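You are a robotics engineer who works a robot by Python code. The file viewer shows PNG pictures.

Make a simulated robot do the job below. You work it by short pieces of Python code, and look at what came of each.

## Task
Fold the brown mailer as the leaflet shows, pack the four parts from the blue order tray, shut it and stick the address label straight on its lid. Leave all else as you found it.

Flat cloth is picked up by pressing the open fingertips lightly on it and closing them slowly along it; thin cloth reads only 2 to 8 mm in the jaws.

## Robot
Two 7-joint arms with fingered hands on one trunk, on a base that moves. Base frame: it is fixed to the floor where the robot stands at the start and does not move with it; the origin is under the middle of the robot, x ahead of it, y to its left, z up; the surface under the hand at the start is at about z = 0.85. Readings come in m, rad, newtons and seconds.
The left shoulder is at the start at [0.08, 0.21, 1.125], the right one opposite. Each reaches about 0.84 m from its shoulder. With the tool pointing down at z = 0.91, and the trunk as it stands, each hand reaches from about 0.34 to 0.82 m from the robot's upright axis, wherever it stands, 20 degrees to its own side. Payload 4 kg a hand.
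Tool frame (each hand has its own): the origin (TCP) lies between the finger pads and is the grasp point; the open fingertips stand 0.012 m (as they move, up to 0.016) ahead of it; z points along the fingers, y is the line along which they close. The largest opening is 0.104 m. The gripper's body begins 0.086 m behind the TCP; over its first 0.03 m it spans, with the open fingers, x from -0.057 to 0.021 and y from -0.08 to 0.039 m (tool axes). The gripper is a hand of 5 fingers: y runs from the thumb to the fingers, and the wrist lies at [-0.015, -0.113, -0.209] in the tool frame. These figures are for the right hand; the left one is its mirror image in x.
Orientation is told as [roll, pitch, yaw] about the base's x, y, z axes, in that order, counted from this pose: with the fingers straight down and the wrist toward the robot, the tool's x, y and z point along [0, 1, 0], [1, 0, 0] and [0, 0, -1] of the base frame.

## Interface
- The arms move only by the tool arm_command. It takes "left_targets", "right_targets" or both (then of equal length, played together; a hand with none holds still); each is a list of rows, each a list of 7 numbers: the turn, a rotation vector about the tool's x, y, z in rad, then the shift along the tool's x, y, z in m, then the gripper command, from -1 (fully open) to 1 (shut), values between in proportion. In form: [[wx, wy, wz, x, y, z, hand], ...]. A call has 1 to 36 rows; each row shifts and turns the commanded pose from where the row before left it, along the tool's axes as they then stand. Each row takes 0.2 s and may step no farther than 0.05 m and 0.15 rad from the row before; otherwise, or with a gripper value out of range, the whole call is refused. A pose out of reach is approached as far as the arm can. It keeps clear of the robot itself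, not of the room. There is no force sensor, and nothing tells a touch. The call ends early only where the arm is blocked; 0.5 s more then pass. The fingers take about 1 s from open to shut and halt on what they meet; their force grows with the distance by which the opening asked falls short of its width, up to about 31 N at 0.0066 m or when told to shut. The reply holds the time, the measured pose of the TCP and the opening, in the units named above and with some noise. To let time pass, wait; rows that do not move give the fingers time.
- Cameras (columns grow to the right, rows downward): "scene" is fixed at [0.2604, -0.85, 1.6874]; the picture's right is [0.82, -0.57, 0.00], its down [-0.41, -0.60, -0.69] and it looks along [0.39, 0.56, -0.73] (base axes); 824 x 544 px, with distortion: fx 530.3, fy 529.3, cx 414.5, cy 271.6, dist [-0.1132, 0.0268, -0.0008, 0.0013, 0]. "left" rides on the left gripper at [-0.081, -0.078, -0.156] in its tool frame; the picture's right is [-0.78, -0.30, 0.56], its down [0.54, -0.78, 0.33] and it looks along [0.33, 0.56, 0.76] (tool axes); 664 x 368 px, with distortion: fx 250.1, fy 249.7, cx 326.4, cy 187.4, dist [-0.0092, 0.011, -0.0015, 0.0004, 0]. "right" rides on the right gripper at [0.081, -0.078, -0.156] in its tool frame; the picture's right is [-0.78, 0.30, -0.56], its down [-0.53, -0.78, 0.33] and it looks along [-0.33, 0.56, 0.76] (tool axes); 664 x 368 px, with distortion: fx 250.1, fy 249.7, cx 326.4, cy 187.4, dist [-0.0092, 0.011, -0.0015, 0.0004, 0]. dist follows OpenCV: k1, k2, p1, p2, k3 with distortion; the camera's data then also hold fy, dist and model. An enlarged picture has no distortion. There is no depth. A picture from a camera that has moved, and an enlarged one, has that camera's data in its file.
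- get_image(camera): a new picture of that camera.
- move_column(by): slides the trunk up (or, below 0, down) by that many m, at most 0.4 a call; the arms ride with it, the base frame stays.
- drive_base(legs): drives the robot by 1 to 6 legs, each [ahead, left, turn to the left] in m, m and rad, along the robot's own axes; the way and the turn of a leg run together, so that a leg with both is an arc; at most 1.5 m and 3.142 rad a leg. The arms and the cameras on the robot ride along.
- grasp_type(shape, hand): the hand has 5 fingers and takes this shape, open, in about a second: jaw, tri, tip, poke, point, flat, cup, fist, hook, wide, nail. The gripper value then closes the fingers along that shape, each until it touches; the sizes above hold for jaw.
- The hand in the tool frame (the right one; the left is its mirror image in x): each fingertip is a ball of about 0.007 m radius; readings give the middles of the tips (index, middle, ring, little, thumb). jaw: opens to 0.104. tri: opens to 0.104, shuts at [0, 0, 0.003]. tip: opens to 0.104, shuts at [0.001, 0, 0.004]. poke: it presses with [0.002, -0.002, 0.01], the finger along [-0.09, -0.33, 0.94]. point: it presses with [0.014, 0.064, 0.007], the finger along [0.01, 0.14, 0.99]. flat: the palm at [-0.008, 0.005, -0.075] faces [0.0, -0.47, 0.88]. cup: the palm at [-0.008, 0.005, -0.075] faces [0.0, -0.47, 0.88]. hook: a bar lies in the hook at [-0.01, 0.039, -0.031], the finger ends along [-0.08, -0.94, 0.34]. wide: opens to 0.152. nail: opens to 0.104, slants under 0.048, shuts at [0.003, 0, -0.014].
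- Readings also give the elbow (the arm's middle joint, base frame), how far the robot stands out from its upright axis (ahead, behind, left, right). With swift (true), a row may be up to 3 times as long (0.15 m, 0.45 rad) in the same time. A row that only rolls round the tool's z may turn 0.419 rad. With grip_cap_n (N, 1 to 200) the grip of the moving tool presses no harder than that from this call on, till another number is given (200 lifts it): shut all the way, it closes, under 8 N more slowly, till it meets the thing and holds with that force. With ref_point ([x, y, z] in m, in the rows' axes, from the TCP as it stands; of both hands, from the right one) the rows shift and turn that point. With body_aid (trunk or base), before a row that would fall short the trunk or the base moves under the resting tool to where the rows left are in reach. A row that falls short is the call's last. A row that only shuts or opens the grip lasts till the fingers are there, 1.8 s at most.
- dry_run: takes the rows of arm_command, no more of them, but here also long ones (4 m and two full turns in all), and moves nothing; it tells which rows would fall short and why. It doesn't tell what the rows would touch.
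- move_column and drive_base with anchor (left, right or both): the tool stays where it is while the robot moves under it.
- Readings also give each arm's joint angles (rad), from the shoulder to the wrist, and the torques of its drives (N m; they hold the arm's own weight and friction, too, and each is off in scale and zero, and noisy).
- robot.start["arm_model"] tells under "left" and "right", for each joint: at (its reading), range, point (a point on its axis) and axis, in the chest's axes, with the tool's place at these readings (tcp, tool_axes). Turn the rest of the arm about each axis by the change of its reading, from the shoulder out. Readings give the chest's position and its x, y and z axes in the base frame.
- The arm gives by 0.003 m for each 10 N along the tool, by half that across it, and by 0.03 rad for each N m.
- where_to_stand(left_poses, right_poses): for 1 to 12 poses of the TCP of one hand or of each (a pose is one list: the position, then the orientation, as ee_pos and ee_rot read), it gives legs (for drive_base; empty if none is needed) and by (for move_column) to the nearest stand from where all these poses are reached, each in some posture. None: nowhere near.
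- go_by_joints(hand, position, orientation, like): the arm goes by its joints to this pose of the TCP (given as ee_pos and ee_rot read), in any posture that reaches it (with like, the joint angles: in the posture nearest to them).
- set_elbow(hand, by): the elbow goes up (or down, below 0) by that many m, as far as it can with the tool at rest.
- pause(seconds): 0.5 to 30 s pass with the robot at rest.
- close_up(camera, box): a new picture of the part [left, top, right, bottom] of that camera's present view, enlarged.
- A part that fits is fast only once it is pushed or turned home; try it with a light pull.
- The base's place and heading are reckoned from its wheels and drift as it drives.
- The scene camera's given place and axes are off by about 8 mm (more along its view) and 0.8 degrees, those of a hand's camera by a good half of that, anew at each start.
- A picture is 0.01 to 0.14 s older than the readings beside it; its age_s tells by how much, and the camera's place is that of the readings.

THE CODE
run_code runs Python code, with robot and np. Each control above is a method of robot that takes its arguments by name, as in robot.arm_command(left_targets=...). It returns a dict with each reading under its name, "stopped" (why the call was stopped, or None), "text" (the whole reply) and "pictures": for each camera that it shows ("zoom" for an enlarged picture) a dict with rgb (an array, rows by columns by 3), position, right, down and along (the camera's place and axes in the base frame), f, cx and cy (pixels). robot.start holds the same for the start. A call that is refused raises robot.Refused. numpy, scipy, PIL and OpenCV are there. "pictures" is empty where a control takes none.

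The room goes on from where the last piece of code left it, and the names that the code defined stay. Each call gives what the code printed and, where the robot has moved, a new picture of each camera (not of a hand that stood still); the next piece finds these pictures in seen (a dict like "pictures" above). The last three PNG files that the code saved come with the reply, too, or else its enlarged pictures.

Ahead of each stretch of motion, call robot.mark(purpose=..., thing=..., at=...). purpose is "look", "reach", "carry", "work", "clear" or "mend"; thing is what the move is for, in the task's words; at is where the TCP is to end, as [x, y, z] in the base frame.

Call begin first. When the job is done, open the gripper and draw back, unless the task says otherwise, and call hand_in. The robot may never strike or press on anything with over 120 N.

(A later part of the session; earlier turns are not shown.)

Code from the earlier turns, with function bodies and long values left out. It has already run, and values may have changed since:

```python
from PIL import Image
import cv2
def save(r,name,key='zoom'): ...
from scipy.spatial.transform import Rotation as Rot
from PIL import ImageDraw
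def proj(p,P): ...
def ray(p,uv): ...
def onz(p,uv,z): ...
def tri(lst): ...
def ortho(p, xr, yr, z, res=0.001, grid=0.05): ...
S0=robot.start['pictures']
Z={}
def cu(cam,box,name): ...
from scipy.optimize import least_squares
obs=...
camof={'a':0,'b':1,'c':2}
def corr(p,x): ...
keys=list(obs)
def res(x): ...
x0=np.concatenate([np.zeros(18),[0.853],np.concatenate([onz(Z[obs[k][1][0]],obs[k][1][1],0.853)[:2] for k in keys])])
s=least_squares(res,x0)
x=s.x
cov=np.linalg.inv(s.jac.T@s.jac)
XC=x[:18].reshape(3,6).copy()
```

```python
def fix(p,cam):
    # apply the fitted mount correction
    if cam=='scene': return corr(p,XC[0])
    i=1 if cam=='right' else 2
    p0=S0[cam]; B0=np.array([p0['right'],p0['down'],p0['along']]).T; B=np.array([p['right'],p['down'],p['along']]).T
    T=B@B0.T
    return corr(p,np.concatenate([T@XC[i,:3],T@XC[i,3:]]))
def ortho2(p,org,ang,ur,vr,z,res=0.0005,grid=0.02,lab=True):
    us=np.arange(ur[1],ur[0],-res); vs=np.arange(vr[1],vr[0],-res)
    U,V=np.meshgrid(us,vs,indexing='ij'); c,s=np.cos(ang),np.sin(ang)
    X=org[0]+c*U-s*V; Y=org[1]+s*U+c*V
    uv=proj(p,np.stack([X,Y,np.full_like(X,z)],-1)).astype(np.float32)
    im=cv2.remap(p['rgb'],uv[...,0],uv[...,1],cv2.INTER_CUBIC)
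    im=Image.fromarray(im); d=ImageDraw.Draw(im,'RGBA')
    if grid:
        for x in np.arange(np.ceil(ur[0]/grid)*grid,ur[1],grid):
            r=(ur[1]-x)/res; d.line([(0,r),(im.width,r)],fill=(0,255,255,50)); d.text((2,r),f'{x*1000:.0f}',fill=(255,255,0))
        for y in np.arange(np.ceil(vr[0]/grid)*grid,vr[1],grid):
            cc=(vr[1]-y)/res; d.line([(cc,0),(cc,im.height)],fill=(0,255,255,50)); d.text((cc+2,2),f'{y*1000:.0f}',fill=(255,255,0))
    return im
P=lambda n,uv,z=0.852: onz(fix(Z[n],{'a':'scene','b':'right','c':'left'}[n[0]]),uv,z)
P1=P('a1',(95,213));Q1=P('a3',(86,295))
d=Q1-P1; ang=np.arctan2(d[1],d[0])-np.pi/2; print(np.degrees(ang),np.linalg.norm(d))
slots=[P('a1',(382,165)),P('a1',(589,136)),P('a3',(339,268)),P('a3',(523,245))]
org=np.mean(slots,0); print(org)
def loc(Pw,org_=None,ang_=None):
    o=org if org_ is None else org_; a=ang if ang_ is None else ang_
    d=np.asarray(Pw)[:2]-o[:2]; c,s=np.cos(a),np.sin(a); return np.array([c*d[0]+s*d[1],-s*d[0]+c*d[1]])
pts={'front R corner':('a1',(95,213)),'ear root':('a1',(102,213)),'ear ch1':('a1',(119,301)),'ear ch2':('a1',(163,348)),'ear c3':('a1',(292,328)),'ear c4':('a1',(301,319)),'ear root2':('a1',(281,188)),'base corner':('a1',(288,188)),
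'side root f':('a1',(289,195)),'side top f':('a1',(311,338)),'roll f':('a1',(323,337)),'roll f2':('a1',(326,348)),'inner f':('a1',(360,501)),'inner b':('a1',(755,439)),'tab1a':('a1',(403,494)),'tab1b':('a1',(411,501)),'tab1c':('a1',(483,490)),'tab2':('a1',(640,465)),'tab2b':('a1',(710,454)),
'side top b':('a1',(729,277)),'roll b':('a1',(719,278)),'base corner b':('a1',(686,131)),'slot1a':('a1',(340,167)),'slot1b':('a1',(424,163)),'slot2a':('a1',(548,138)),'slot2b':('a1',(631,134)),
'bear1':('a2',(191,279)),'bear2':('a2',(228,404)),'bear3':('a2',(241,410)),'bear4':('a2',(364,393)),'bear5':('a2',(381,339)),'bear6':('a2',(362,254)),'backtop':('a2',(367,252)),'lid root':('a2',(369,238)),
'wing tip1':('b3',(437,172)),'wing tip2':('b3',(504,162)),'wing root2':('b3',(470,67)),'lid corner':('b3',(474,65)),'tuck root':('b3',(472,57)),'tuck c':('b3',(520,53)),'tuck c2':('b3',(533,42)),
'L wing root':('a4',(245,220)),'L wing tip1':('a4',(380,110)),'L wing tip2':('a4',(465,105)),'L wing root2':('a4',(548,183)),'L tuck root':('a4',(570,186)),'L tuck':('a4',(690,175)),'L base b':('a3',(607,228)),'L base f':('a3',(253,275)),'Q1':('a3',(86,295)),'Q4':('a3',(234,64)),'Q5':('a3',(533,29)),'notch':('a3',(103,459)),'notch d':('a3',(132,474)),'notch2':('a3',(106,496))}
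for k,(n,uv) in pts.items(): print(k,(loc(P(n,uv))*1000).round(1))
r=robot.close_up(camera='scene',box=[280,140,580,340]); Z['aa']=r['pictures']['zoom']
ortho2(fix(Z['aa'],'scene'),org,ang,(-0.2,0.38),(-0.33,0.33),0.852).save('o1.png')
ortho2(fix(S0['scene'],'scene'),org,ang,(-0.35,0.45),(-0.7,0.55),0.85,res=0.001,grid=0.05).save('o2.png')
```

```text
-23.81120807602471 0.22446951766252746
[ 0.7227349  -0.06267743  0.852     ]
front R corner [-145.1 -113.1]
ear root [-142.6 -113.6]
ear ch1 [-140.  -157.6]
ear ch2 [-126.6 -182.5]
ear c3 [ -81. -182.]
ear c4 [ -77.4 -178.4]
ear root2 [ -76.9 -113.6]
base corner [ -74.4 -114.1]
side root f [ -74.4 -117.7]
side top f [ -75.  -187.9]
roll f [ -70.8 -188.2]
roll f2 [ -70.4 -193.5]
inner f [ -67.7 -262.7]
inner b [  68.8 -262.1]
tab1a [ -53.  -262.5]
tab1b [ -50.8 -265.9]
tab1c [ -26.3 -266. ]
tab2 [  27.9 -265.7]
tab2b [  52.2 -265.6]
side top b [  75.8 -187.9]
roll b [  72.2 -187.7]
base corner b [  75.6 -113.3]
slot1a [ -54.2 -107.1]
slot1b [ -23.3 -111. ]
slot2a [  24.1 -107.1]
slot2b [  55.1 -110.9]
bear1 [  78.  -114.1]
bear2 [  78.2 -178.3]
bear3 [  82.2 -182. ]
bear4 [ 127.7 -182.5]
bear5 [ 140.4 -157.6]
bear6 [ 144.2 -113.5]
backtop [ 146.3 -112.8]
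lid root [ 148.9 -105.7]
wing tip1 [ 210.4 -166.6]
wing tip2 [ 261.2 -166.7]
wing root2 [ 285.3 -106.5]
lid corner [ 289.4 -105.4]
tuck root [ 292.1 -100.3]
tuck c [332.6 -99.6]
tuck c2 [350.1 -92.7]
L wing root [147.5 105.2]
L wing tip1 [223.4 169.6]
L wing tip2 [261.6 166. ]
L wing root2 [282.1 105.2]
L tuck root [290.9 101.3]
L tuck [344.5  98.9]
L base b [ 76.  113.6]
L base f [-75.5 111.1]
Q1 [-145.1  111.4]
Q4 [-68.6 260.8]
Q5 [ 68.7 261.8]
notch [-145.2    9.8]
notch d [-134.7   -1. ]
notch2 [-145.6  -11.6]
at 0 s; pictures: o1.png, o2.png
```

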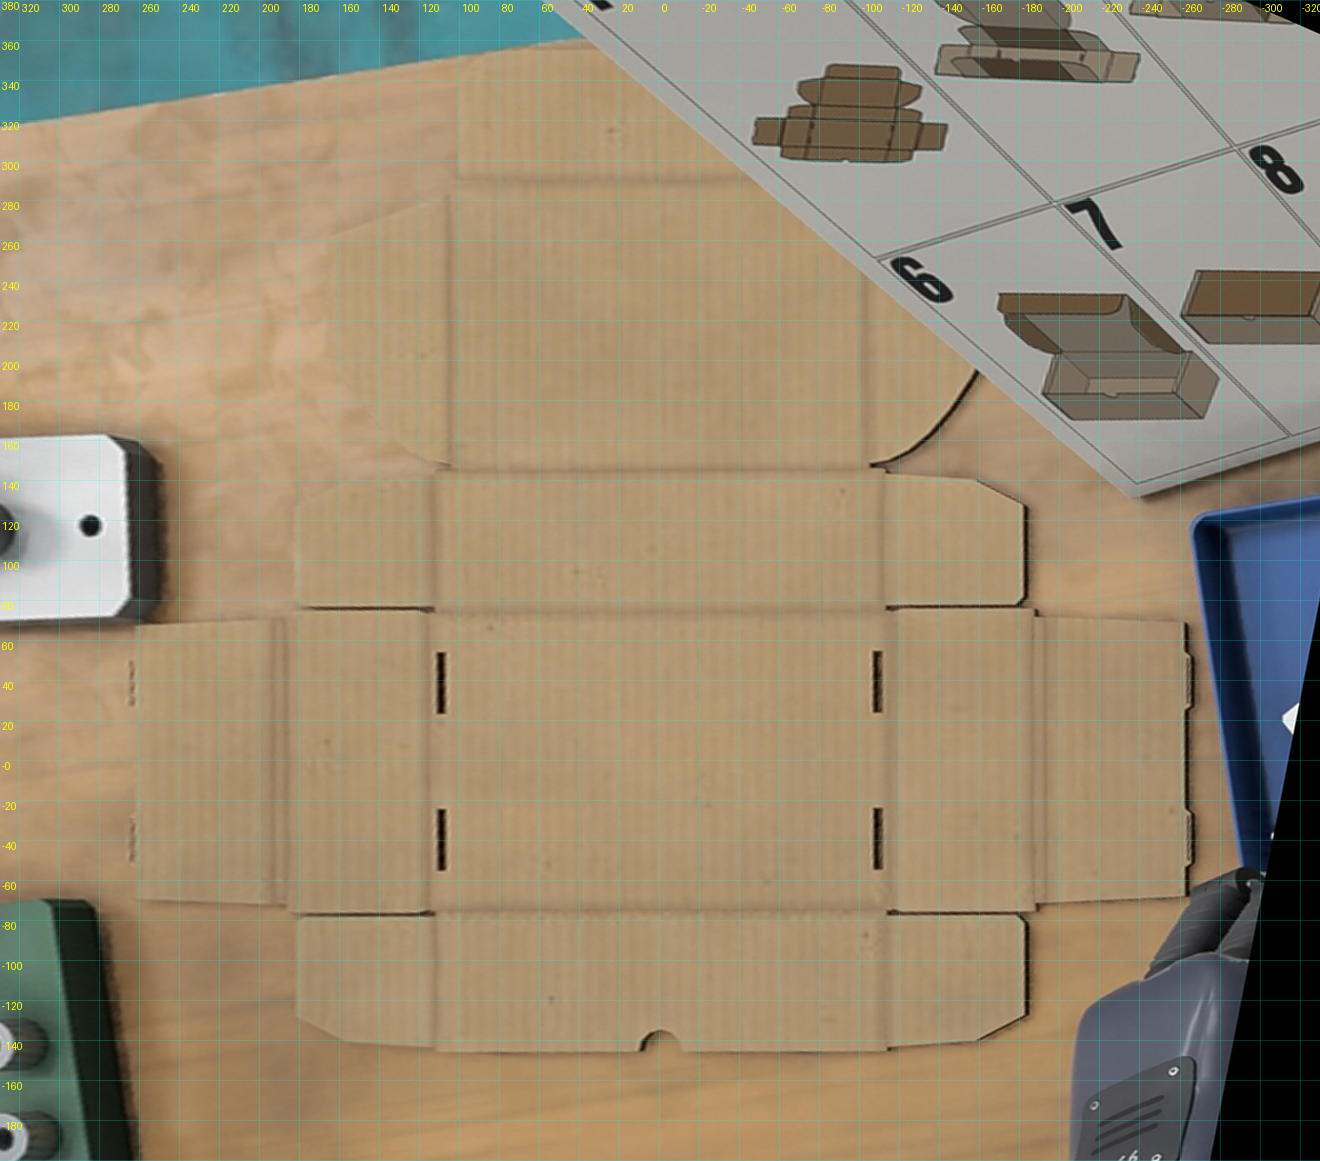

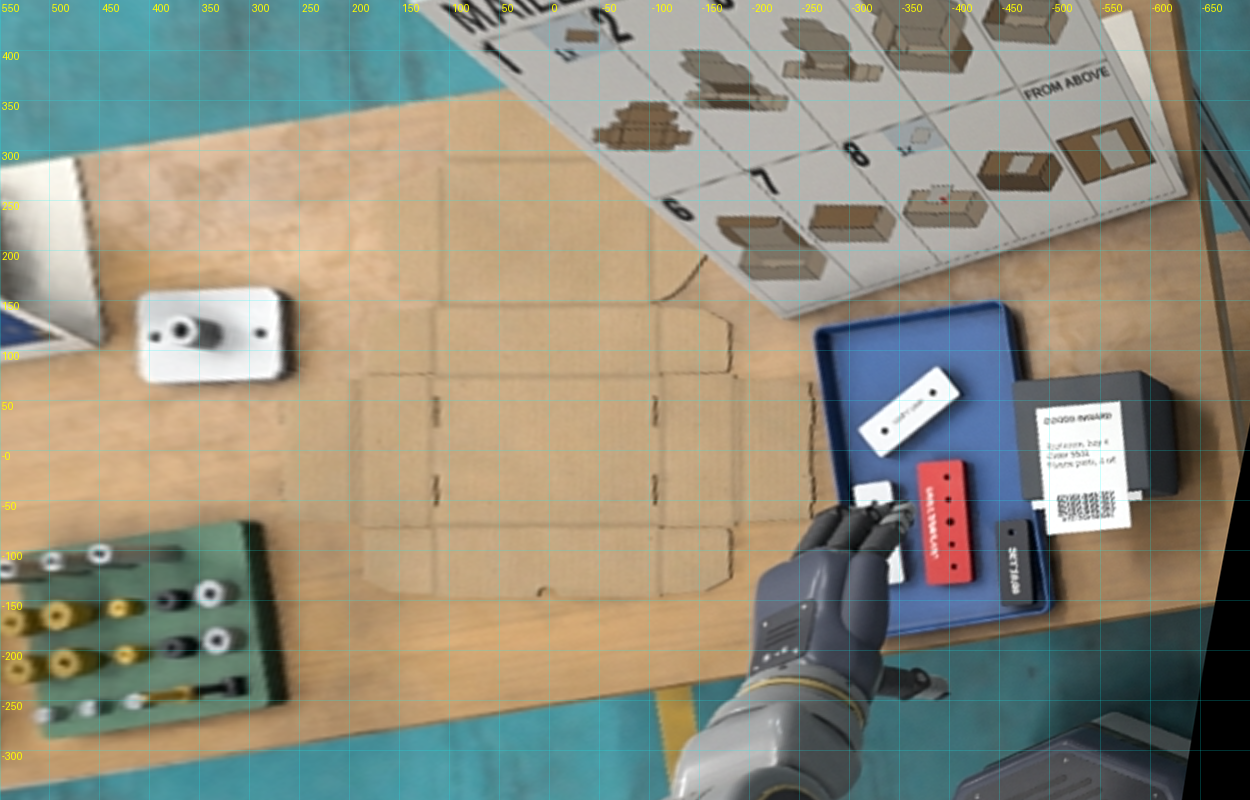

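```python
cu('scene',[80,380,400,544],'s1')
cu('right',[260,130,440,340],'s2')
cu('scene',[150,10,290,110],'s3')
sc=fix(S0['scene'],'scene'); rc=fix(S0['right'],'right'); lc=fix(S0['left'],'left')
for nm,l in {'leaf BL':[(sc,(461,301)),(rc,(263,72))],'leaf TR':[(sc,(728,342)),(rc,(504,109))]}.items():
    Pw,e=tri(l); print(nm,Pw.round(3),loc(Pw).round(3),np.round(e,4))
for nm,uv in {'edge1':(233,88),'edge2':(275,265),'edge3':(345,540),'far1':(455,118),'far2':(520,200),'corner':(699,438),'leafBR':(597,474)}.items():
    Pw=onz(sc,uv,0.85); print(nm,Pw.round(3),loc(Pw).round(3))
```

```text
leaf BL [ 0.747 -0.335  0.854] [ 0.132 -0.239] [0.0005 0.0005]
leaf TR [ 0.842 -0.769  1.117] [ 0.394 -0.599] [0.0047 0.0047]
edge1 [0.704 0.824 0.85 ] [-0.375  0.804]
edge2 [ 0.477 -0.018  0.85 ] [-0.243 -0.058]
edge3 [ 0.315 -0.603  0.85 ] [-0.155 -0.659]
far1 [1.185 0.242 0.85 ] [0.3   0.465]
far2 [ 1.076 -0.159  0.85 ] [0.362 0.055]
corner [ 0.895 -0.815  0.85 ] [ 0.461 -0.619]
leafBR [ 0.702 -0.751  0.85 ] [ 0.259 -0.638]
at 0 s; pictures: s1.png, s2.png, s3.png
```

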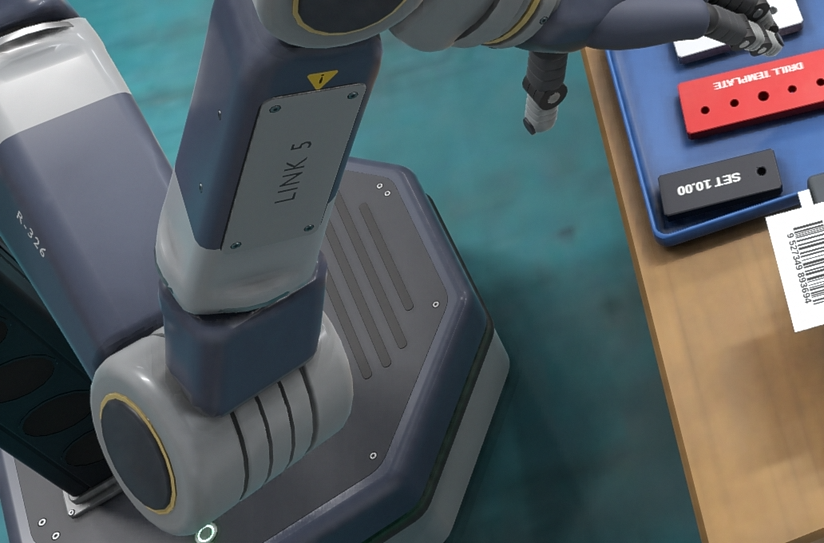

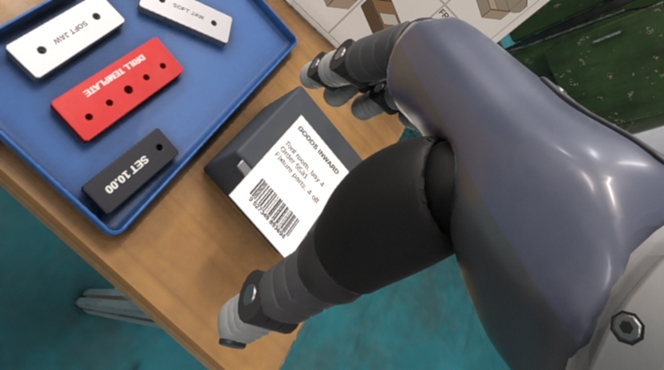

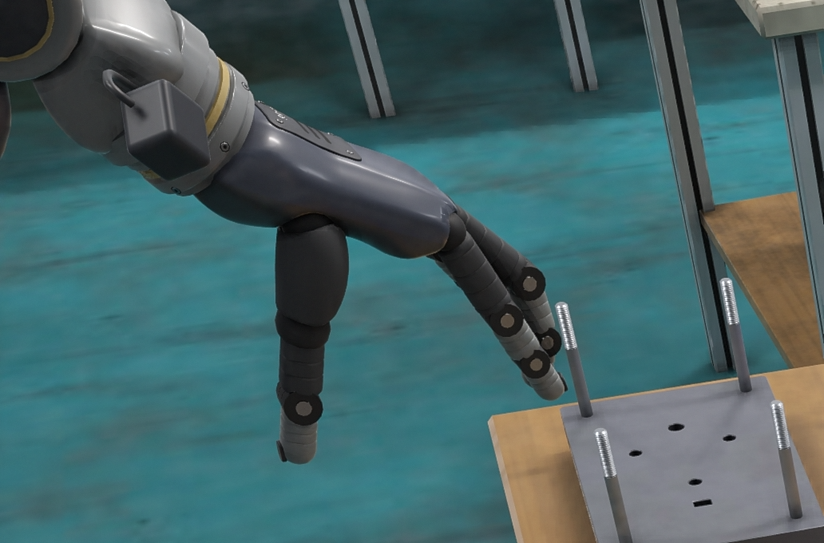

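```python
cu('scene',[175,50,260,106],'s1')
cu('right',[265,280,355,330],'s2')
cu('left',[310,280,400,330],'s3')
for nm,uv,z in [('base corner',(271,490),0.12),('base corner',(271,490),0.05),('base top corner',(258,470),0.25),('base top 2',(240,430),0.25)]:
    print(nm,z,onz(sc,uv,z).round(3))
print(onz(rc,(205,300),0.0))
```

```text
base corner 0.12 [ 0.25  -0.139  0.12 ]
base corner 0.05 [ 0.249 -0.107  0.05 ]
base top corner 0.25 [ 0.245 -0.125  0.25 ]
base top 2 0.25 [0.252 0.018 0.25 ]
[ 0.36320904 -0.60679796  0.        ]
at 0 s; pictures: s1.png, s2.png, s3.png
```

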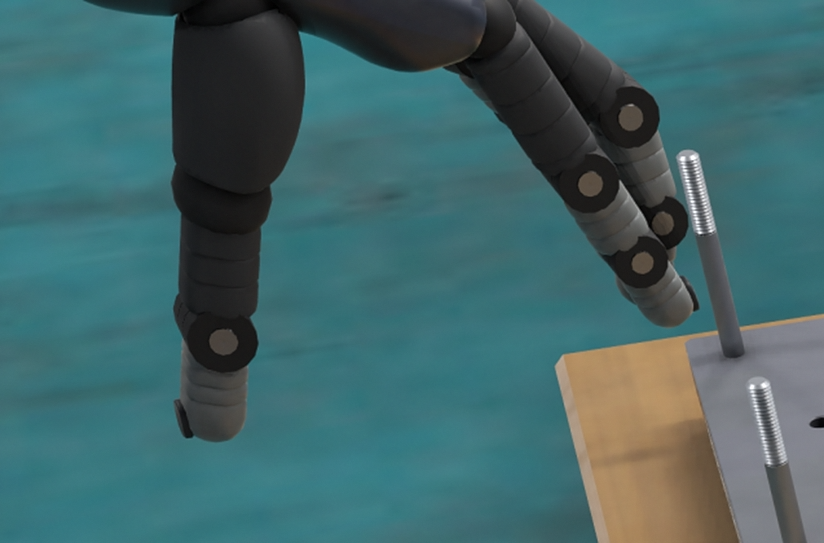

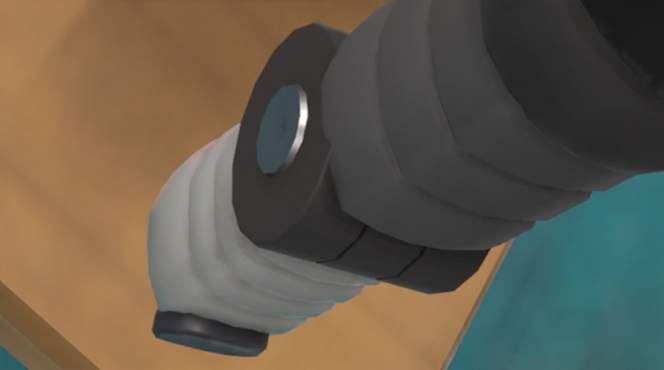

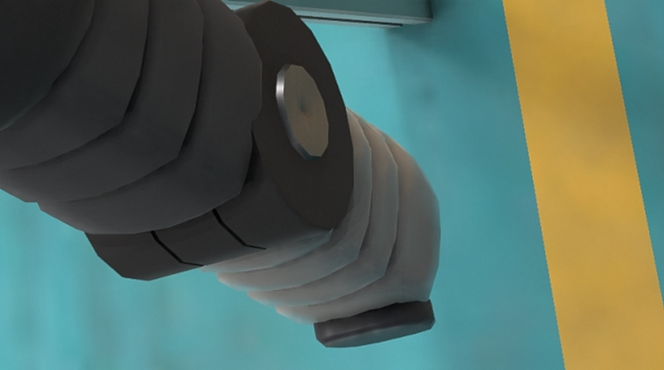

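```python
R0=np.array([[0,1,0],[1,0,0],[0,0,-1.]]).T
def RPY(rpy): return Rot.from_euler('xyz',rpy).as_matrix()@R0
def toRPY(R): return Rot.from_matrix(R@R0.T).as_euler('xyz')
def Rx(d): return Rot.from_euler('x',d,degrees=True).as_matrix()
def Ry(d): return Rot.from_euler('y',d,degrees=True).as_matrix()
def Rz(d): return Rot.from_euler('z',d,degrees=True).as_matrix()
AM=robot.start['arm_model']
def fk(h,q,full=False):
    m=AM[h]; R=np.eye(3); t=np.zeros(3); pts=[];axs=[]
    for i in range(7):
        a=np.array(m['axis'][i]);a=a/np.linalg.norm(a); p=np.array(m['point'][i])
        pts.append(R@p+t); axs.append(R@a)
        Ri=Rot.from_rotvec(a*(q[i]-m['at'][i])).as_matrix()
        t=t+R@(p-Ri@p); R=R@Ri
    P=R@np.array(m['tcp'])+t; Rt=R@np.array(m['tool_axes']).T
    return (P,Rt,np.array(pts),np.array(axs)) if full else (P,Rt)
def ik(h,P,R,q0,iters=60):
    rg=np.array(AM[h]['range']); q=np.array(q0,float)
    for it in range(iters):
        p,r,pts,axs=fk(h,q,True)
        e=np.concatenate([P-p,0.3*Rot.from_matrix(R@r.T).as_rotvec()])
        if np.linalg.norm(e)<2e-4: break
        J=np.vstack([np.cross(axs,p-pts).T,0.3*axs.T])
        w=np.ones(7); g=J.T@e
        w[((q<=rg[:,0]+0.031)&(g<0))|((q>=rg[:,1]-0.031)&(g>0))]=1e-3
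        Jw=J*w; dq=w*(Jw.T@np.linalg.solve(Jw@Jw.T+4e-4*np.eye(6),e))
        dq*=min(1,0.3/np.abs(dq).max()); q=np.clip(q+dq,rg[:,0]+0.03,rg[:,1]-0.03)
    return q,np.linalg.norm(e)
# tool orientation in the mailer's axes: yaw, forward tilt (z swings toward +y), side tilt (about y)
def ori(yaw=0,tilt=0,side=0): return Rz(yaw)@Ry(-tilt)@Rx(side)@R0
print(ori(0,30).round(2))
for D in (0.58,0.55,0.52,0.48):
    ch=np.array([-D,0,1.125-0.85])
    out=[]
    for nm,tip,R,off in [('palmup56',(0.185,0.152,0.009),Rz(-56)@Rx(180)@Ry(-90)@R0,(0,0.059,0.003)),('palmup56 in',(0.22,0.10,0.009),Rz(-56)@Rx(180)@Ry(-90)@R0,(0,0.059,0.003)),('thumb37',(0.19,0.105,0.009),ori(-37,15),(0,-0.03,0)),('thumb ear',(0.11,0.18,0.009),ori(-90,15),(0,-0.03,0))]:
        Pt=np.array(tip)-R@np.array(off)-ch
        best=min((ik('left',Pt,R,q0) for q0 in [AM['left']['at'],[0.3,1.2,-0.6,1,1,-0.5,-2],[0.3,1.2,-0.6,1,-1,-0.5,-1.5]]),key=lambda a:a[1])
        print(D,nm,best[0].round(2),round(best[1],4))
```

```text
[[ 0.    0.87  0.5 ]
 [ 1.    0.    0.  ]
 [ 0.    0.5  -0.87]]
0.58 palmup56 [ 0.27  1.18 -0.31  0.46  1.14 -1.24  1.91] 0.0
0.58 palmup56 in [ 0.11  1.44 -2.52  0.06  0.3   1.04 -1.4 ] 0.0026
0.58 thumb37 [-0.    1.4  -0.68  0.06  1.37 -0.77 -0.94] 0.0016
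0.58 thumb ear [ 0.19  1.41 -0.7   0.06  1.59 -1.55 -1.76] 0.0341
0.55 palmup56 [ 0.43  1.69 -2.48  0.73  0.35  0.81 -1.61] 0.0
0.55 palmup56 in [ 0.24  1.61 -2.54  0.49  0.36  0.85 -1.5 ] 0.0
0.55 thumb37 [-0.14  1.19  0.48  0.51  0.23 -1.01 -0.91] 0.0
0.55 thumb ear [ 0.19  1.4  -0.72  0.06  1.6  -1.6  -1.76] 0.0112
0.52 palmup56 [ 0.37  0.94 -0.34  0.94  1.08 -1.36  2.1 ] 0.0
0.52 palmup56 in [ 0.32  1.71 -2.54  0.76  0.43  0.73 -1.59] 0.0
0.52 thumb37 [-0.2   1.06  0.48  0.77  0.24 -1.12 -0.87] 0.0
0.52 thumb ear [ 0.27  1.27 -0.53  0.36  1.41 -1.65 -1.62] 0.0
0.48 palmup56 [ 0.59  1.84 -2.48  1.17  0.48  0.62 -1.79] 0.0
0.48 palmup56 in [ 0.4   1.81 -2.54  1.02  0.53  0.61 -1.72] 0.0
0.48 thumb37 [-0.26  0.92  0.48  1.04  0.26 -1.24 -0.82] 0.0
0.48 thumb ear [ 0.04  1.07  0.44  0.74  0.54 -1.95 -1.63] 0.0
at 0 s; pictures: none, as the robot has not moved
```

```python
ST={'r':robot.start}
def upd(r): ST['r']=r; return r
def meas(h):
    r=ST['r']; return np.array(r[h+'_ee_pos']),RPY(r[h+'_ee_rot'])
def show(r=None):
    r=r or ST['r']
    print('t',r['time'],'stopped',r['stopped'])
    for h in ('left','right'):
        print(h,r[h+'_ee_pos'],np.degrees(r[h+'_ee_rot']).round(1),'gap',r[h+'_finger_gap'],'q',r[h+'_joint angles'])
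D=0.57
tgt=org[:2]-D*np.array([np.cos(ang),np.sin(ang)])
cur=np.array(robot.start['robot x, y, heading'])
th=ang-cur[2]; V=np.array([[np.sin(th)/th,-(1-np.cos(th))/th],[(1-np.cos(th))/th,np.sin(th)/th]])
al=np.linalg.solve(V,tgt-cur[:2]); print(tgt,al,th)
robot.mark(purpose='reach',thing='brown mailer',at=[0.83,0.25,1.115])
r=upd(robot.drive_base(legs=[[float(al[0]),float(al[1]),float(th)]])); print(r['text'])
```

```text
[0.20125289 0.16744541] [0.16702025 0.20407812] -0.41558397980409545
time: 2.3
left_ee_pos: [0.8335, 0.2497, 1.1143]
left_ee_rot: [0.0, 0.004, -0.417]
left_finger_gap: 0.1039
left_shape: jaw
left_fingertips: [[-0.0064, 0.0591, 0.0028], [0.012, 0.0591, 0.0044], [0.0279, 0.0605, 0.0004], [0.0431, 0.0572, -0.0192], [0.0, -0.0589, 0.0026]]
left_joint angles: [0.866, 1.508, -0.667, 1.45, 1.056, -1.843, 0.284]
left_joint torques: [0.84, 12.36, 5.71, 1.42, -0.08, 0.66, 0.03]
left_elbow: [0.6252, 0.4655, 1.088]
right_ee_pos: [0.359, -0.4253, 1.0961]
right_ee_rot: [0.001, 0.003, -0.419]
right_finger_gap: 0.1033
right_shape: jaw
right_fingertips: [[0.0057, 0.0583, 0.0026], [-0.0107, 0.0592, 0.0035], [-0.028, 0.0587, 0.0004], [-0.0428, 0.0567, -0.0188], [-0.0006, -0.0594, 0.0021]]
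right_joint angles: [1.358, 1.335, -0.459, 1.63, 1.251, -2.012, -0.059]
right_joint torques: [-0.62, 10.84, 3.97, 0.94, 0.18, 0.74, 0.0]
right_elbow: [0.1241, -0.339, 1.0374]
trunk travel left (down, up): [-0.5, 0.34]
robot x, y, heading: [0.2054, 0.1692, -0.42]
stands out: [0.618, 0.27, 0.517, 0.554]
chest position: [0.2065, 0.164, 1.1238]
chest axes: [[0.9142, -0.4053, -0.0028], [0.4053, 0.9142, 0.0], [0.0026, -0.0011, 1.0]]
at 2 s; pictures: scene, right, left
```

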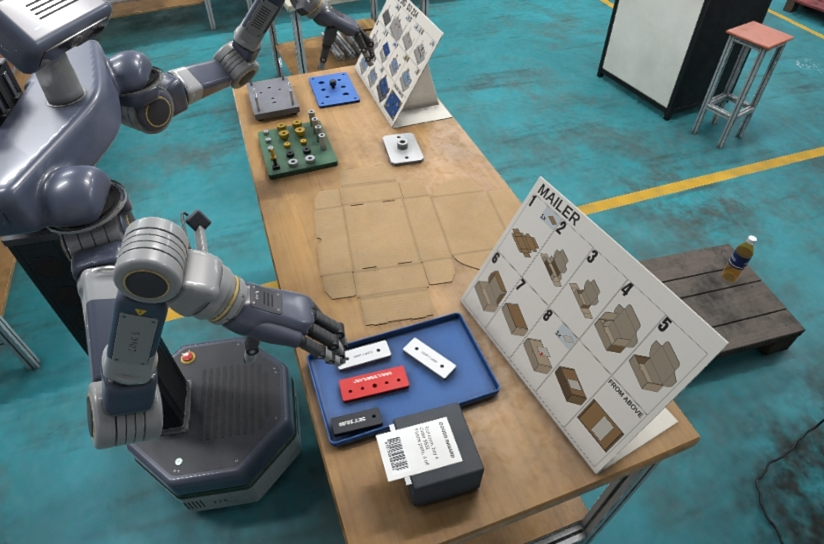

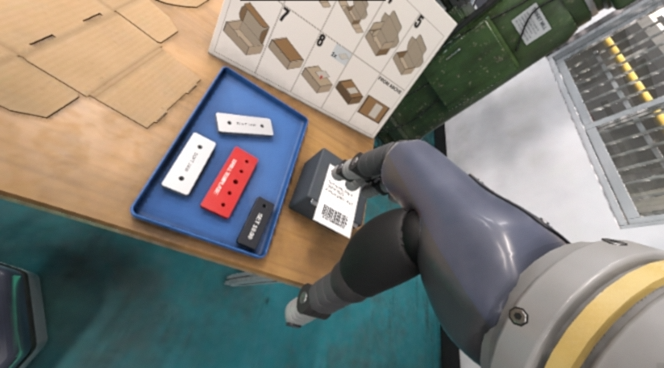

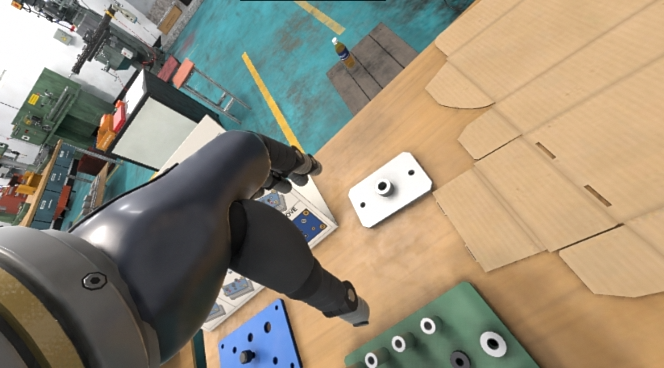

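```python
S1=dict(seen)
WF={'o':np.array([org[0],org[1],0.849]),'a':ang}
def Wm(): return Rz(np.degrees(WF['a']))
def w2b(p): return WF['o']+(np.asarray(p,float)/1000)@Wm().T
def b2w(P): return ((np.asarray(P,float)-WF['o'])@Wm())*1000
half=[(-145.3,0),(-145.3,-112.5),(-142.6,-113),(-140,-157.5),(-127,-182.3),(-81,-182.3),(-77.4,-178.4),(-77.4,-113.5),(-75,-113.5),(-75.3,-187.8),(-71.5,-188),(-68.4,-262),(68.4,-262),(71.5,-188),(75.3,-187.8),(75.3,-113.5),(77.8,-113.5),(77.8,-178.4),(81.5,-182.3),(127.5,-182.3),(140.3,-157.5),(143.5,-113),(146.3,-112.5),(148,-105.5),(160,-130),(185,-155),(212,-166.7),(261,-166.7),(284,-105.8),(290,-105),(291,-100.5),(335,-100),(352,-90),(355,0)]
outline=half+[(u,-v) for u,v in half[::-1]]
def overlay(p,polys,name=None,col=(255,0,0),scale=1):
    im=Image.fromarray(p['rgb']); 
    if scale!=1: im=im.resize((im.width*scale,im.height*scale),Image.BICUBIC)
    d=ImageDraw.Draw(im)
    for pl in polys:
        uv=(proj(p,w2b(pl))+0.5)*scale-0.5
        for a,b in zip(uv[:-1],uv[1:]):
            if a[0]>-5000 and b[0]>-5000 and np.abs(a).max()<5000 and np.abs(b).max()<5000: d.line([tuple(a),tuple(b)],fill=col)
    if name: im.save(name)
    return im
flat=[[(u,v,3) for u,v in outline]]+[[(s*24,t*107,3),(s*55,t*107,3),(s*55,t*111,3),(s*24,t*111,3),(s*24,t*107,3)] for s in(1,-1) for t in (1,-1)]
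cu('right',[0,0,230,135],'r1'); cu('left',[410,0,664,310],'l1')
overlay(fix(Z['r1'],'right'),flat,'r1o.png'); overlay(fix(Z['l1'],'left'),flat,'l1o.png')
cu('scene',[300,310,510,515],'tr_s')
```

```text
at 2 s; pictures: r1o.png, l1o.png, tr_s.png
```

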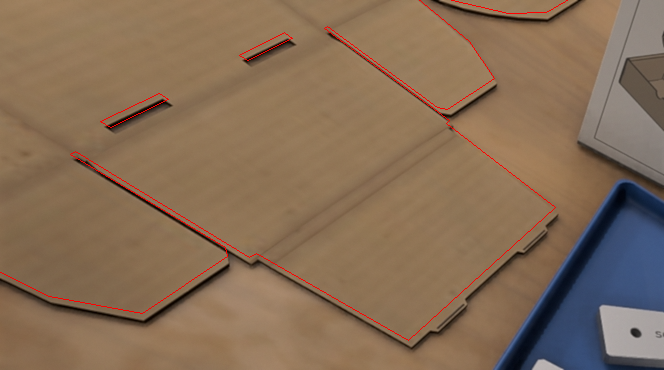

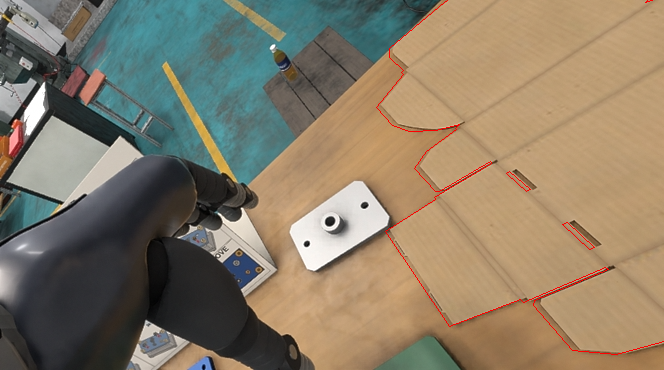

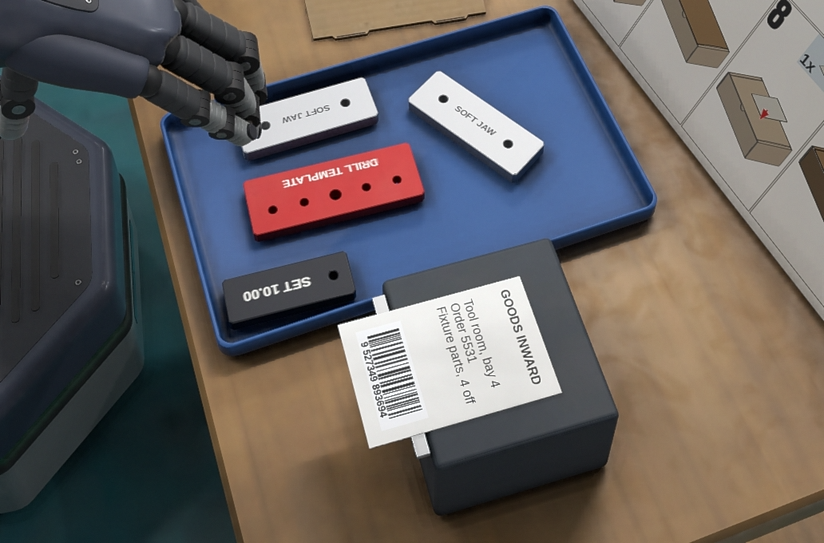

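```python
cu('right',[140,100,300,260],'tr_r'); cu('right',[275,140,385,245],'lb_r'); cu('scene',[365,395,495,510],'lb_s')
```

```text
at 2 s; pictures: tr_r.png, lb_r.png, lb_s.png
```

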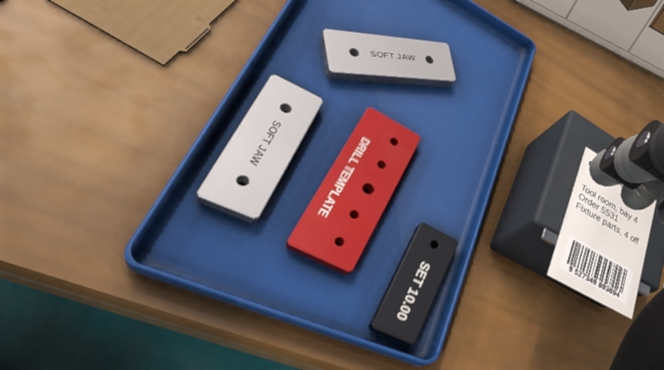

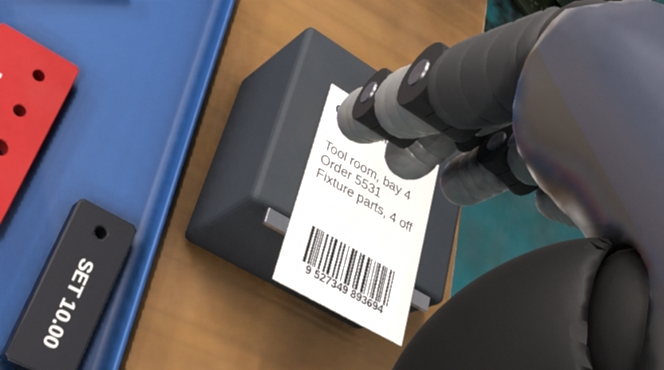

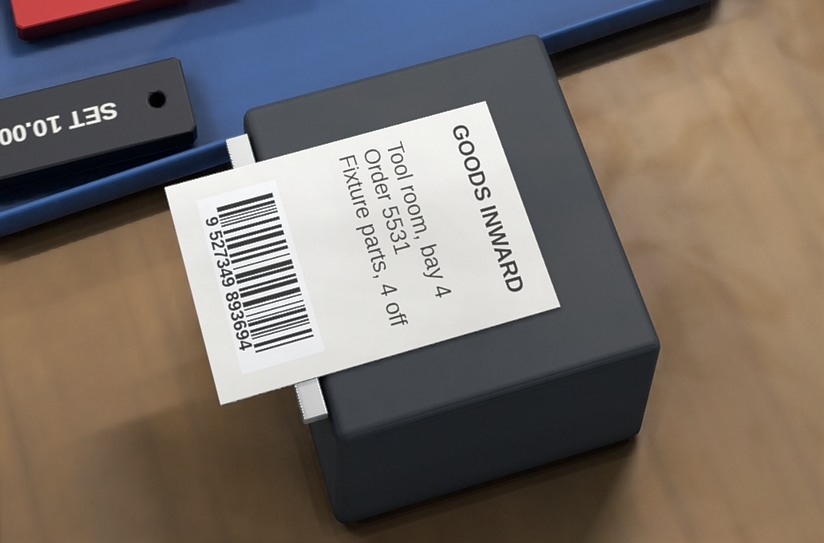

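```python
from scipy.spatial.transform import Slerp
CMD={}; GR={'left':-1.0,'right':-1.0}
def sync(h): CMD[h]=meas(h)
sync('left'); sync('right')
def g(mm): return float(np.clip(1-2*mm/104.,-1,1))
def wpose(h,cmd=False):
    P,R=CMD[h] if cmd else meas(h); return b2w(P),Wm().T@R
def seg(P0,R0_,g0,P1,R1,g1,n):
    sl=Slerp([0,1],Rot.from_matrix([R0_,R1])); return [(P0+(P1-P0)*t,sl(t).as_matrix(),g0+(g1-g0)*t) for t in np.arange(1,n+1)/n]
def plan(h,wps,step=40,rstep=0.13):
    # wps: (p_mm, R, grip[, rows]) in the work frame; None keeps the former value
    P,R=CMD[h]; gg=GR[h]; out=[]
    for w in wps:
        P1=P if w[0] is None else w2b(w[0]); R1=R if w[1] is None else Wm()@w[1]; g1=gg if w[2] is None else w[2]
        a=np.linalg.norm(Rot.from_matrix(R.T@R1).as_rotvec()); d=np.linalg.norm(P1-P)*1000
        n=max(1,int(np.ceil(d/step-1e-6)),int(np.ceil(a/rstep-1e-6)))
        if len(w)>3: n=max(w[3],int(np.ceil(d/49)),int(np.ceil(a/0.148)))
        out+=seg(P,R,gg,P1,R1,g1,n); P,R,gg=P1,R1,g1
    return out
def rows_of(h,ps):
    P,R=CMD[h]; rows=[]
    for P1,R1,gg in ps:
        rows.append([float(x) for x in list(Rot.from_matrix(R.T@R1).as_rotvec())+list(R.T@(P1-P))+[np.clip(gg,-1,1)]]); P,R=P1,R1
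    return rows
def chest():
    r=ST['r']; return np.array(r['chest position']),np.array(r['chest axes']).T
def check(h,ps,verbose=True):
    c,Rc=chest(); q=np.array(ST['r'][h+'_joint angles']); worst=0; qs=[]
    for P1,R1,_ in ps:
        q,e=ik(h,Rc.T@(P1-c),Rc.T@R1,q); worst=max(worst,e); qs.append(q)
    if verbose: print(h,'ik worst',round(worst,4),'end q',q.round(2))
    return worst,qs
def dry(h,ps):
    k=max(1,int(np.ceil(len(ps)/36))); pp=ps[::-1][::k][::-1]
    r=robot.dry_run(**{h+'_targets':rows_of(h,pp)}); print(h,'dry:',r['text'][:600])
def run(left=None,right=None,quiet=False,**kw):
    L={'left':left,'right':right}; L={h:list(v) for h,v in L.items() if v}
    n=max(len(v) for v in L.values())
    for v in L.values(): v+= [v[-1]]*(n-len(v))
    for i in range(0,n,36):
        a={h+'_targets':rows_of(h,v[i:i+36]) for h,v in L.items()}
        r=upd(robot.arm_command(**a,**kw))
        for h,v in L.items():
            e=v[i:i+36][-1]; CMD[h]=(e[0],e[1]); GR[h]=e[2]
        if r['stopped']:
            print('STOPPED',r['stopped']); print(r['text'][:700])
            for h in L: sync(h)
            break
    if not quiet:
        for h in L: rep(h)
    return r
def rep(h):
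    p,R=wpose(h); pc,Rc=wpose(h,True)
    print(h,'at',p.round(1),'err',(p-pc).round(1),'rot err',np.degrees(Rot.from_matrix(R@Rc.T).as_rotvec()).round(1),'gap',round(ST['r'][h+'_finger_gap']*1000,1),'q',np.round(ST['r'][h+'_joint angles'],2))
def tips(h):
    p,R=wpose(h); return p+np.array(ST['r'][h+'_fingertips'])@R.T*1000
def mark(purpose,thing,p): robot.mark(purpose=purpose,thing=thing,at=[float(x) for x in w2b(p)])
print(wpose('left')[0],wpose('right')[0])
mark('reach','front wall of the brown mailer',(-130,-62,55))
r=upd(robot.grasp_type(shape='nail',hand='right')); print(r['right_fingertips'],r['right_finger_gap'])
pl=plan('left',[((35,50,35),ori(-70),-1,12)])
pr=plan('right',[((-150,-150,140),ori(0,10),g(55),8),((-130,-62,55),ori(0,15),g(44),4)])
check('left',pl);check('right',pr); dry('left',pl); dry('right',pr)
```

```text
[-24.77749224 330.50664144 265.3       ] [-186.37450602 -478.60500422  247.1       ]
[[0.0007, 0.0576, 0.003], [-0.009, -0.0026, -0.0448], [-0.0245, -0.0079, -0.0534], [-0.0374, -0.009, -0.0574], [-0.0006, -0.0594, 0.0021]] 0.1035
left ik worst 0.0001 end q [ 0.31  1.17 -0.91  1.03  1.29 -1.37 -0.72]
right ik worst 0.0001 end q [ 0.52  1.   -1.51  2.18  0.18 -1.78  1.27]
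left dry: every row is in reach
left fingertips at the last pose, as now bent (base frame): [[0.763, -0.087, 0.882], [0.78, -0.09, 0.881], [0.797, -0.092, 0.885], [0.812, -0.09, 0.904], [0.777, 0.029, 0.882]]
right dry: every row is in reach
right fingertips at the last pose, as now bent (base frame): [[0.63, -0.086, 0.917], [0.561, -0.067, 0.947], [0.549, -0.078, 0.954], [0.541, -0.089, 0.957], [0.526, -0.042, 0.887]]
at 3 s; pictures: scene
```

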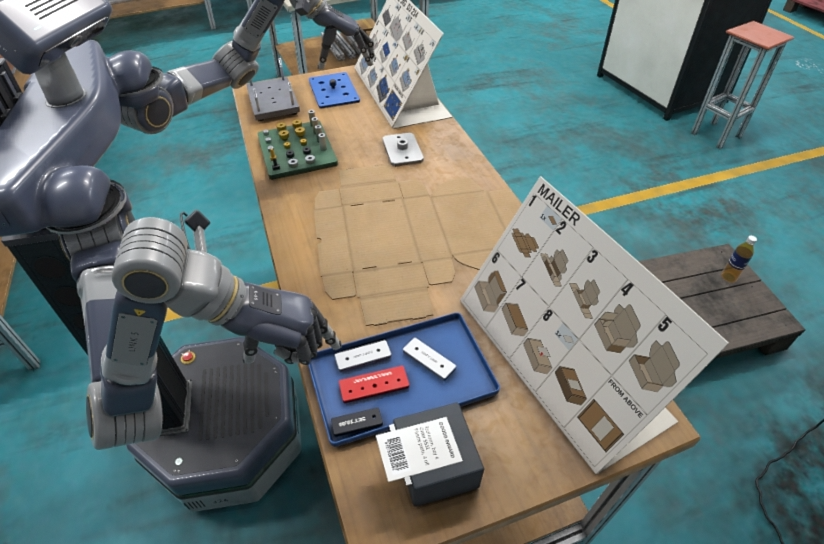

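```python
r=run(pl,pr); print(r['right_fingertips'],r['left_fingertips']); print(tips('right').round(1)); print(tips('left').round(1))
print(r['chest position'],r['left_joint torques'],r['right_joint torques'])
```

```text
left at [31.9 51.  34.4] err [-3.1  1.  -0.6] rot err [ 0.1 -0.1  0. ] gap 103.7 q [ 0.34  1.17 -0.96  1.08  1.31 -1.36 -0.7 ]
right at [-132.4  -61.1   55.6] err [-2.4  0.9  0.6] rot err [-0.2  0.3  0.3] gap 43.1 q [ 0.51  1.29 -1.65  2.19  0.38 -1.72  1.55]
[[0.0009, 0.028, -0.0147], [-0.0091, -0.0043, -0.0471], [-0.025, -0.0069, -0.0556], [-0.0357, -0.0082, -0.0623], [0.0005, -0.0306, -0.0133]] [[-0.0064, 0.0591, 0.0028], [0.012, 0.0591, 0.0044], [0.0279, 0.0605, 0.0004], [0.0431, 0.0572, -0.0192], [0.0, -0.0589, 0.0026]]
[[-109.   -60.    76.9]
 [-148.4  -70.1  100.1]
 [-153.   -86.   107.7]
 [-155.9  -96.7  113.9]
 [-165.3  -60.7   60.7]]
[[ 46.1  -6.7  31.5]
 [ 63.4  -0.4  30. ]
 [ 78.8   3.7  34. ]
 [ 91.9  12.   53.6]
 [ 11.7 106.3  31.9]]
[0.2051, 0.1638, 1.1256] [0.58, 13.29, 5.88, 3.23, 0.58, 0.57, -0.01] [-1.67, 7.66, 5.18, 1.49, -0.92, -0.04, -0.05]
at 7 s; pictures: scene, right, left
```

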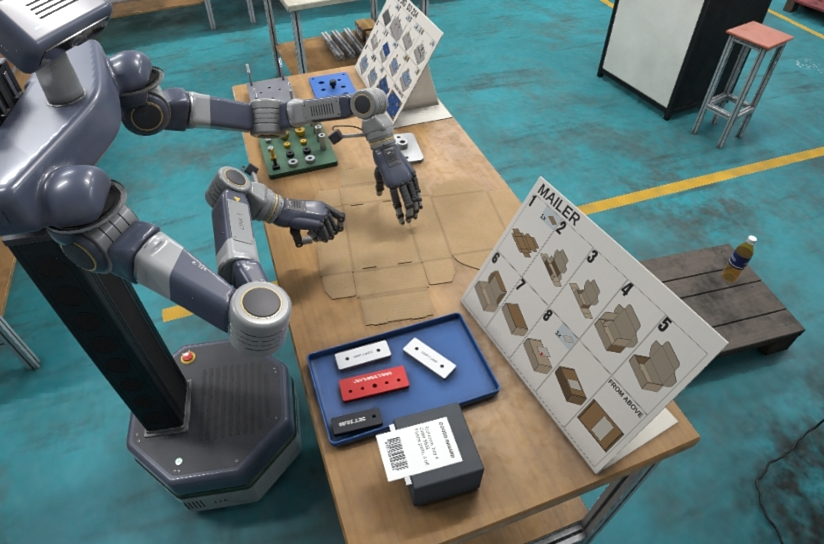

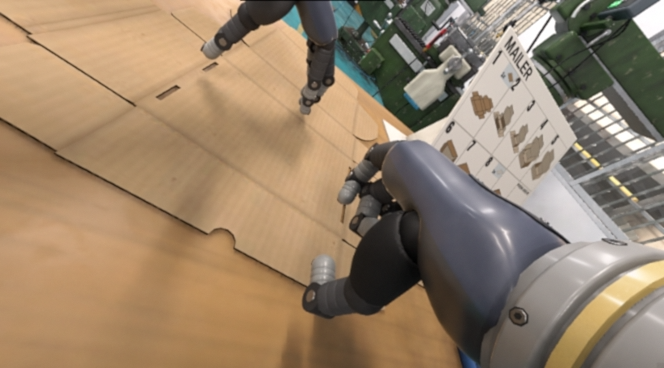

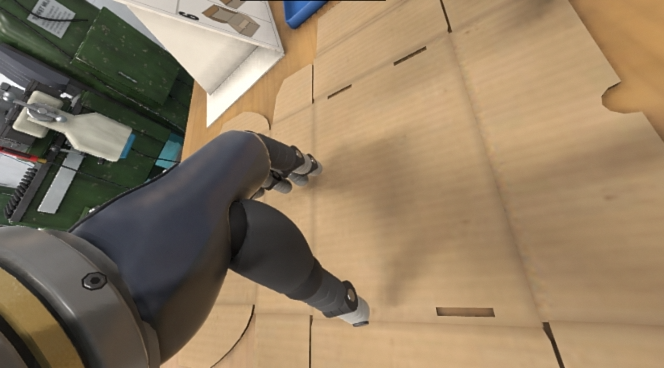

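```python
cu('scene',[275,190,355,255],'s1')
cu('right',[270,230,400,330],'s2')
im1=overlay(fix(seen['right'],'right'),flat,scale=2); im2=overlay(fix(seen['left'],'left'),flat,scale=2)
im=Image.new('RGB',(im1.width,im1.height*2)); im.paste(im1,(0,0)); im.paste(im2,(0,im1.height)); im.save('o1.png')
S2=dict(seen)
print(ST['r']['text'])
```

```text
time: 7.0
left_ee_pos: [0.7725, -0.0289, 0.8834]
left_ee_rot: [0.002, 0.001, -1.637]
left_finger_gap: 0.1037
left_shape: jaw
left_fingertips: [[-0.0064, 0.0591, 0.0028], [0.012, 0.0591, 0.0044], [0.0279, 0.0605, 0.0004], [0.0431, 0.0572, -0.0192], [0.0, -0.0589, 0.0026]]
left_joint angles: [0.339, 1.171, -0.955, 1.075, 1.314, -1.358, -0.7]
left_joint torques: [0.58, 13.29, 5.88, 3.23, 0.58, 0.57, -0.01]
left_elbow: [0.6318, 0.3192, 0.9986]
right_ee_pos: [0.577, -0.0651, 0.9046]
right_ee_rot: [-0.003, -0.256, -0.409]
right_finger_gap: 0.0431
right_shape: nail
right_fingertips: [[0.0009, 0.028, -0.0147], [-0.0091, -0.0043, -0.0471], [-0.025, -0.0069, -0.0556], [-0.0357, -0.0082, -0.0623], [0.0005, -0.0306, -0.0133]]
right_joint angles: [0.508, 1.29, -1.649, 2.194, 0.384, -1.717, 1.553]
right_joint torques: [-1.67, 7.66, 5.18, 1.49, -0.92, -0.04, -0.05]
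right_elbow: [0.3464, -0.3003, 1.0417]
left joints allow a turn about the tool's z of: [0.873, -2.967]
right joints allow a turn about the tool's z of: [0.349, -1.047]
trunk travel left (down, up): [-0.5, 0.34]
robot x, y, heading: [0.2054, 0.1692, -0.42]
stands out: [0.669, 0.27, 0.392, 0.43]
chest position: [0.2051, 0.1638, 1.1256]
chest axes: [[0.9141, -0.4054, -0.003], [0.4054, 0.9141, 0.0001], [0.0027, -0.0013, 1.0]]
at 7 s; pictures: s1.png, s2.png, o1.png
```

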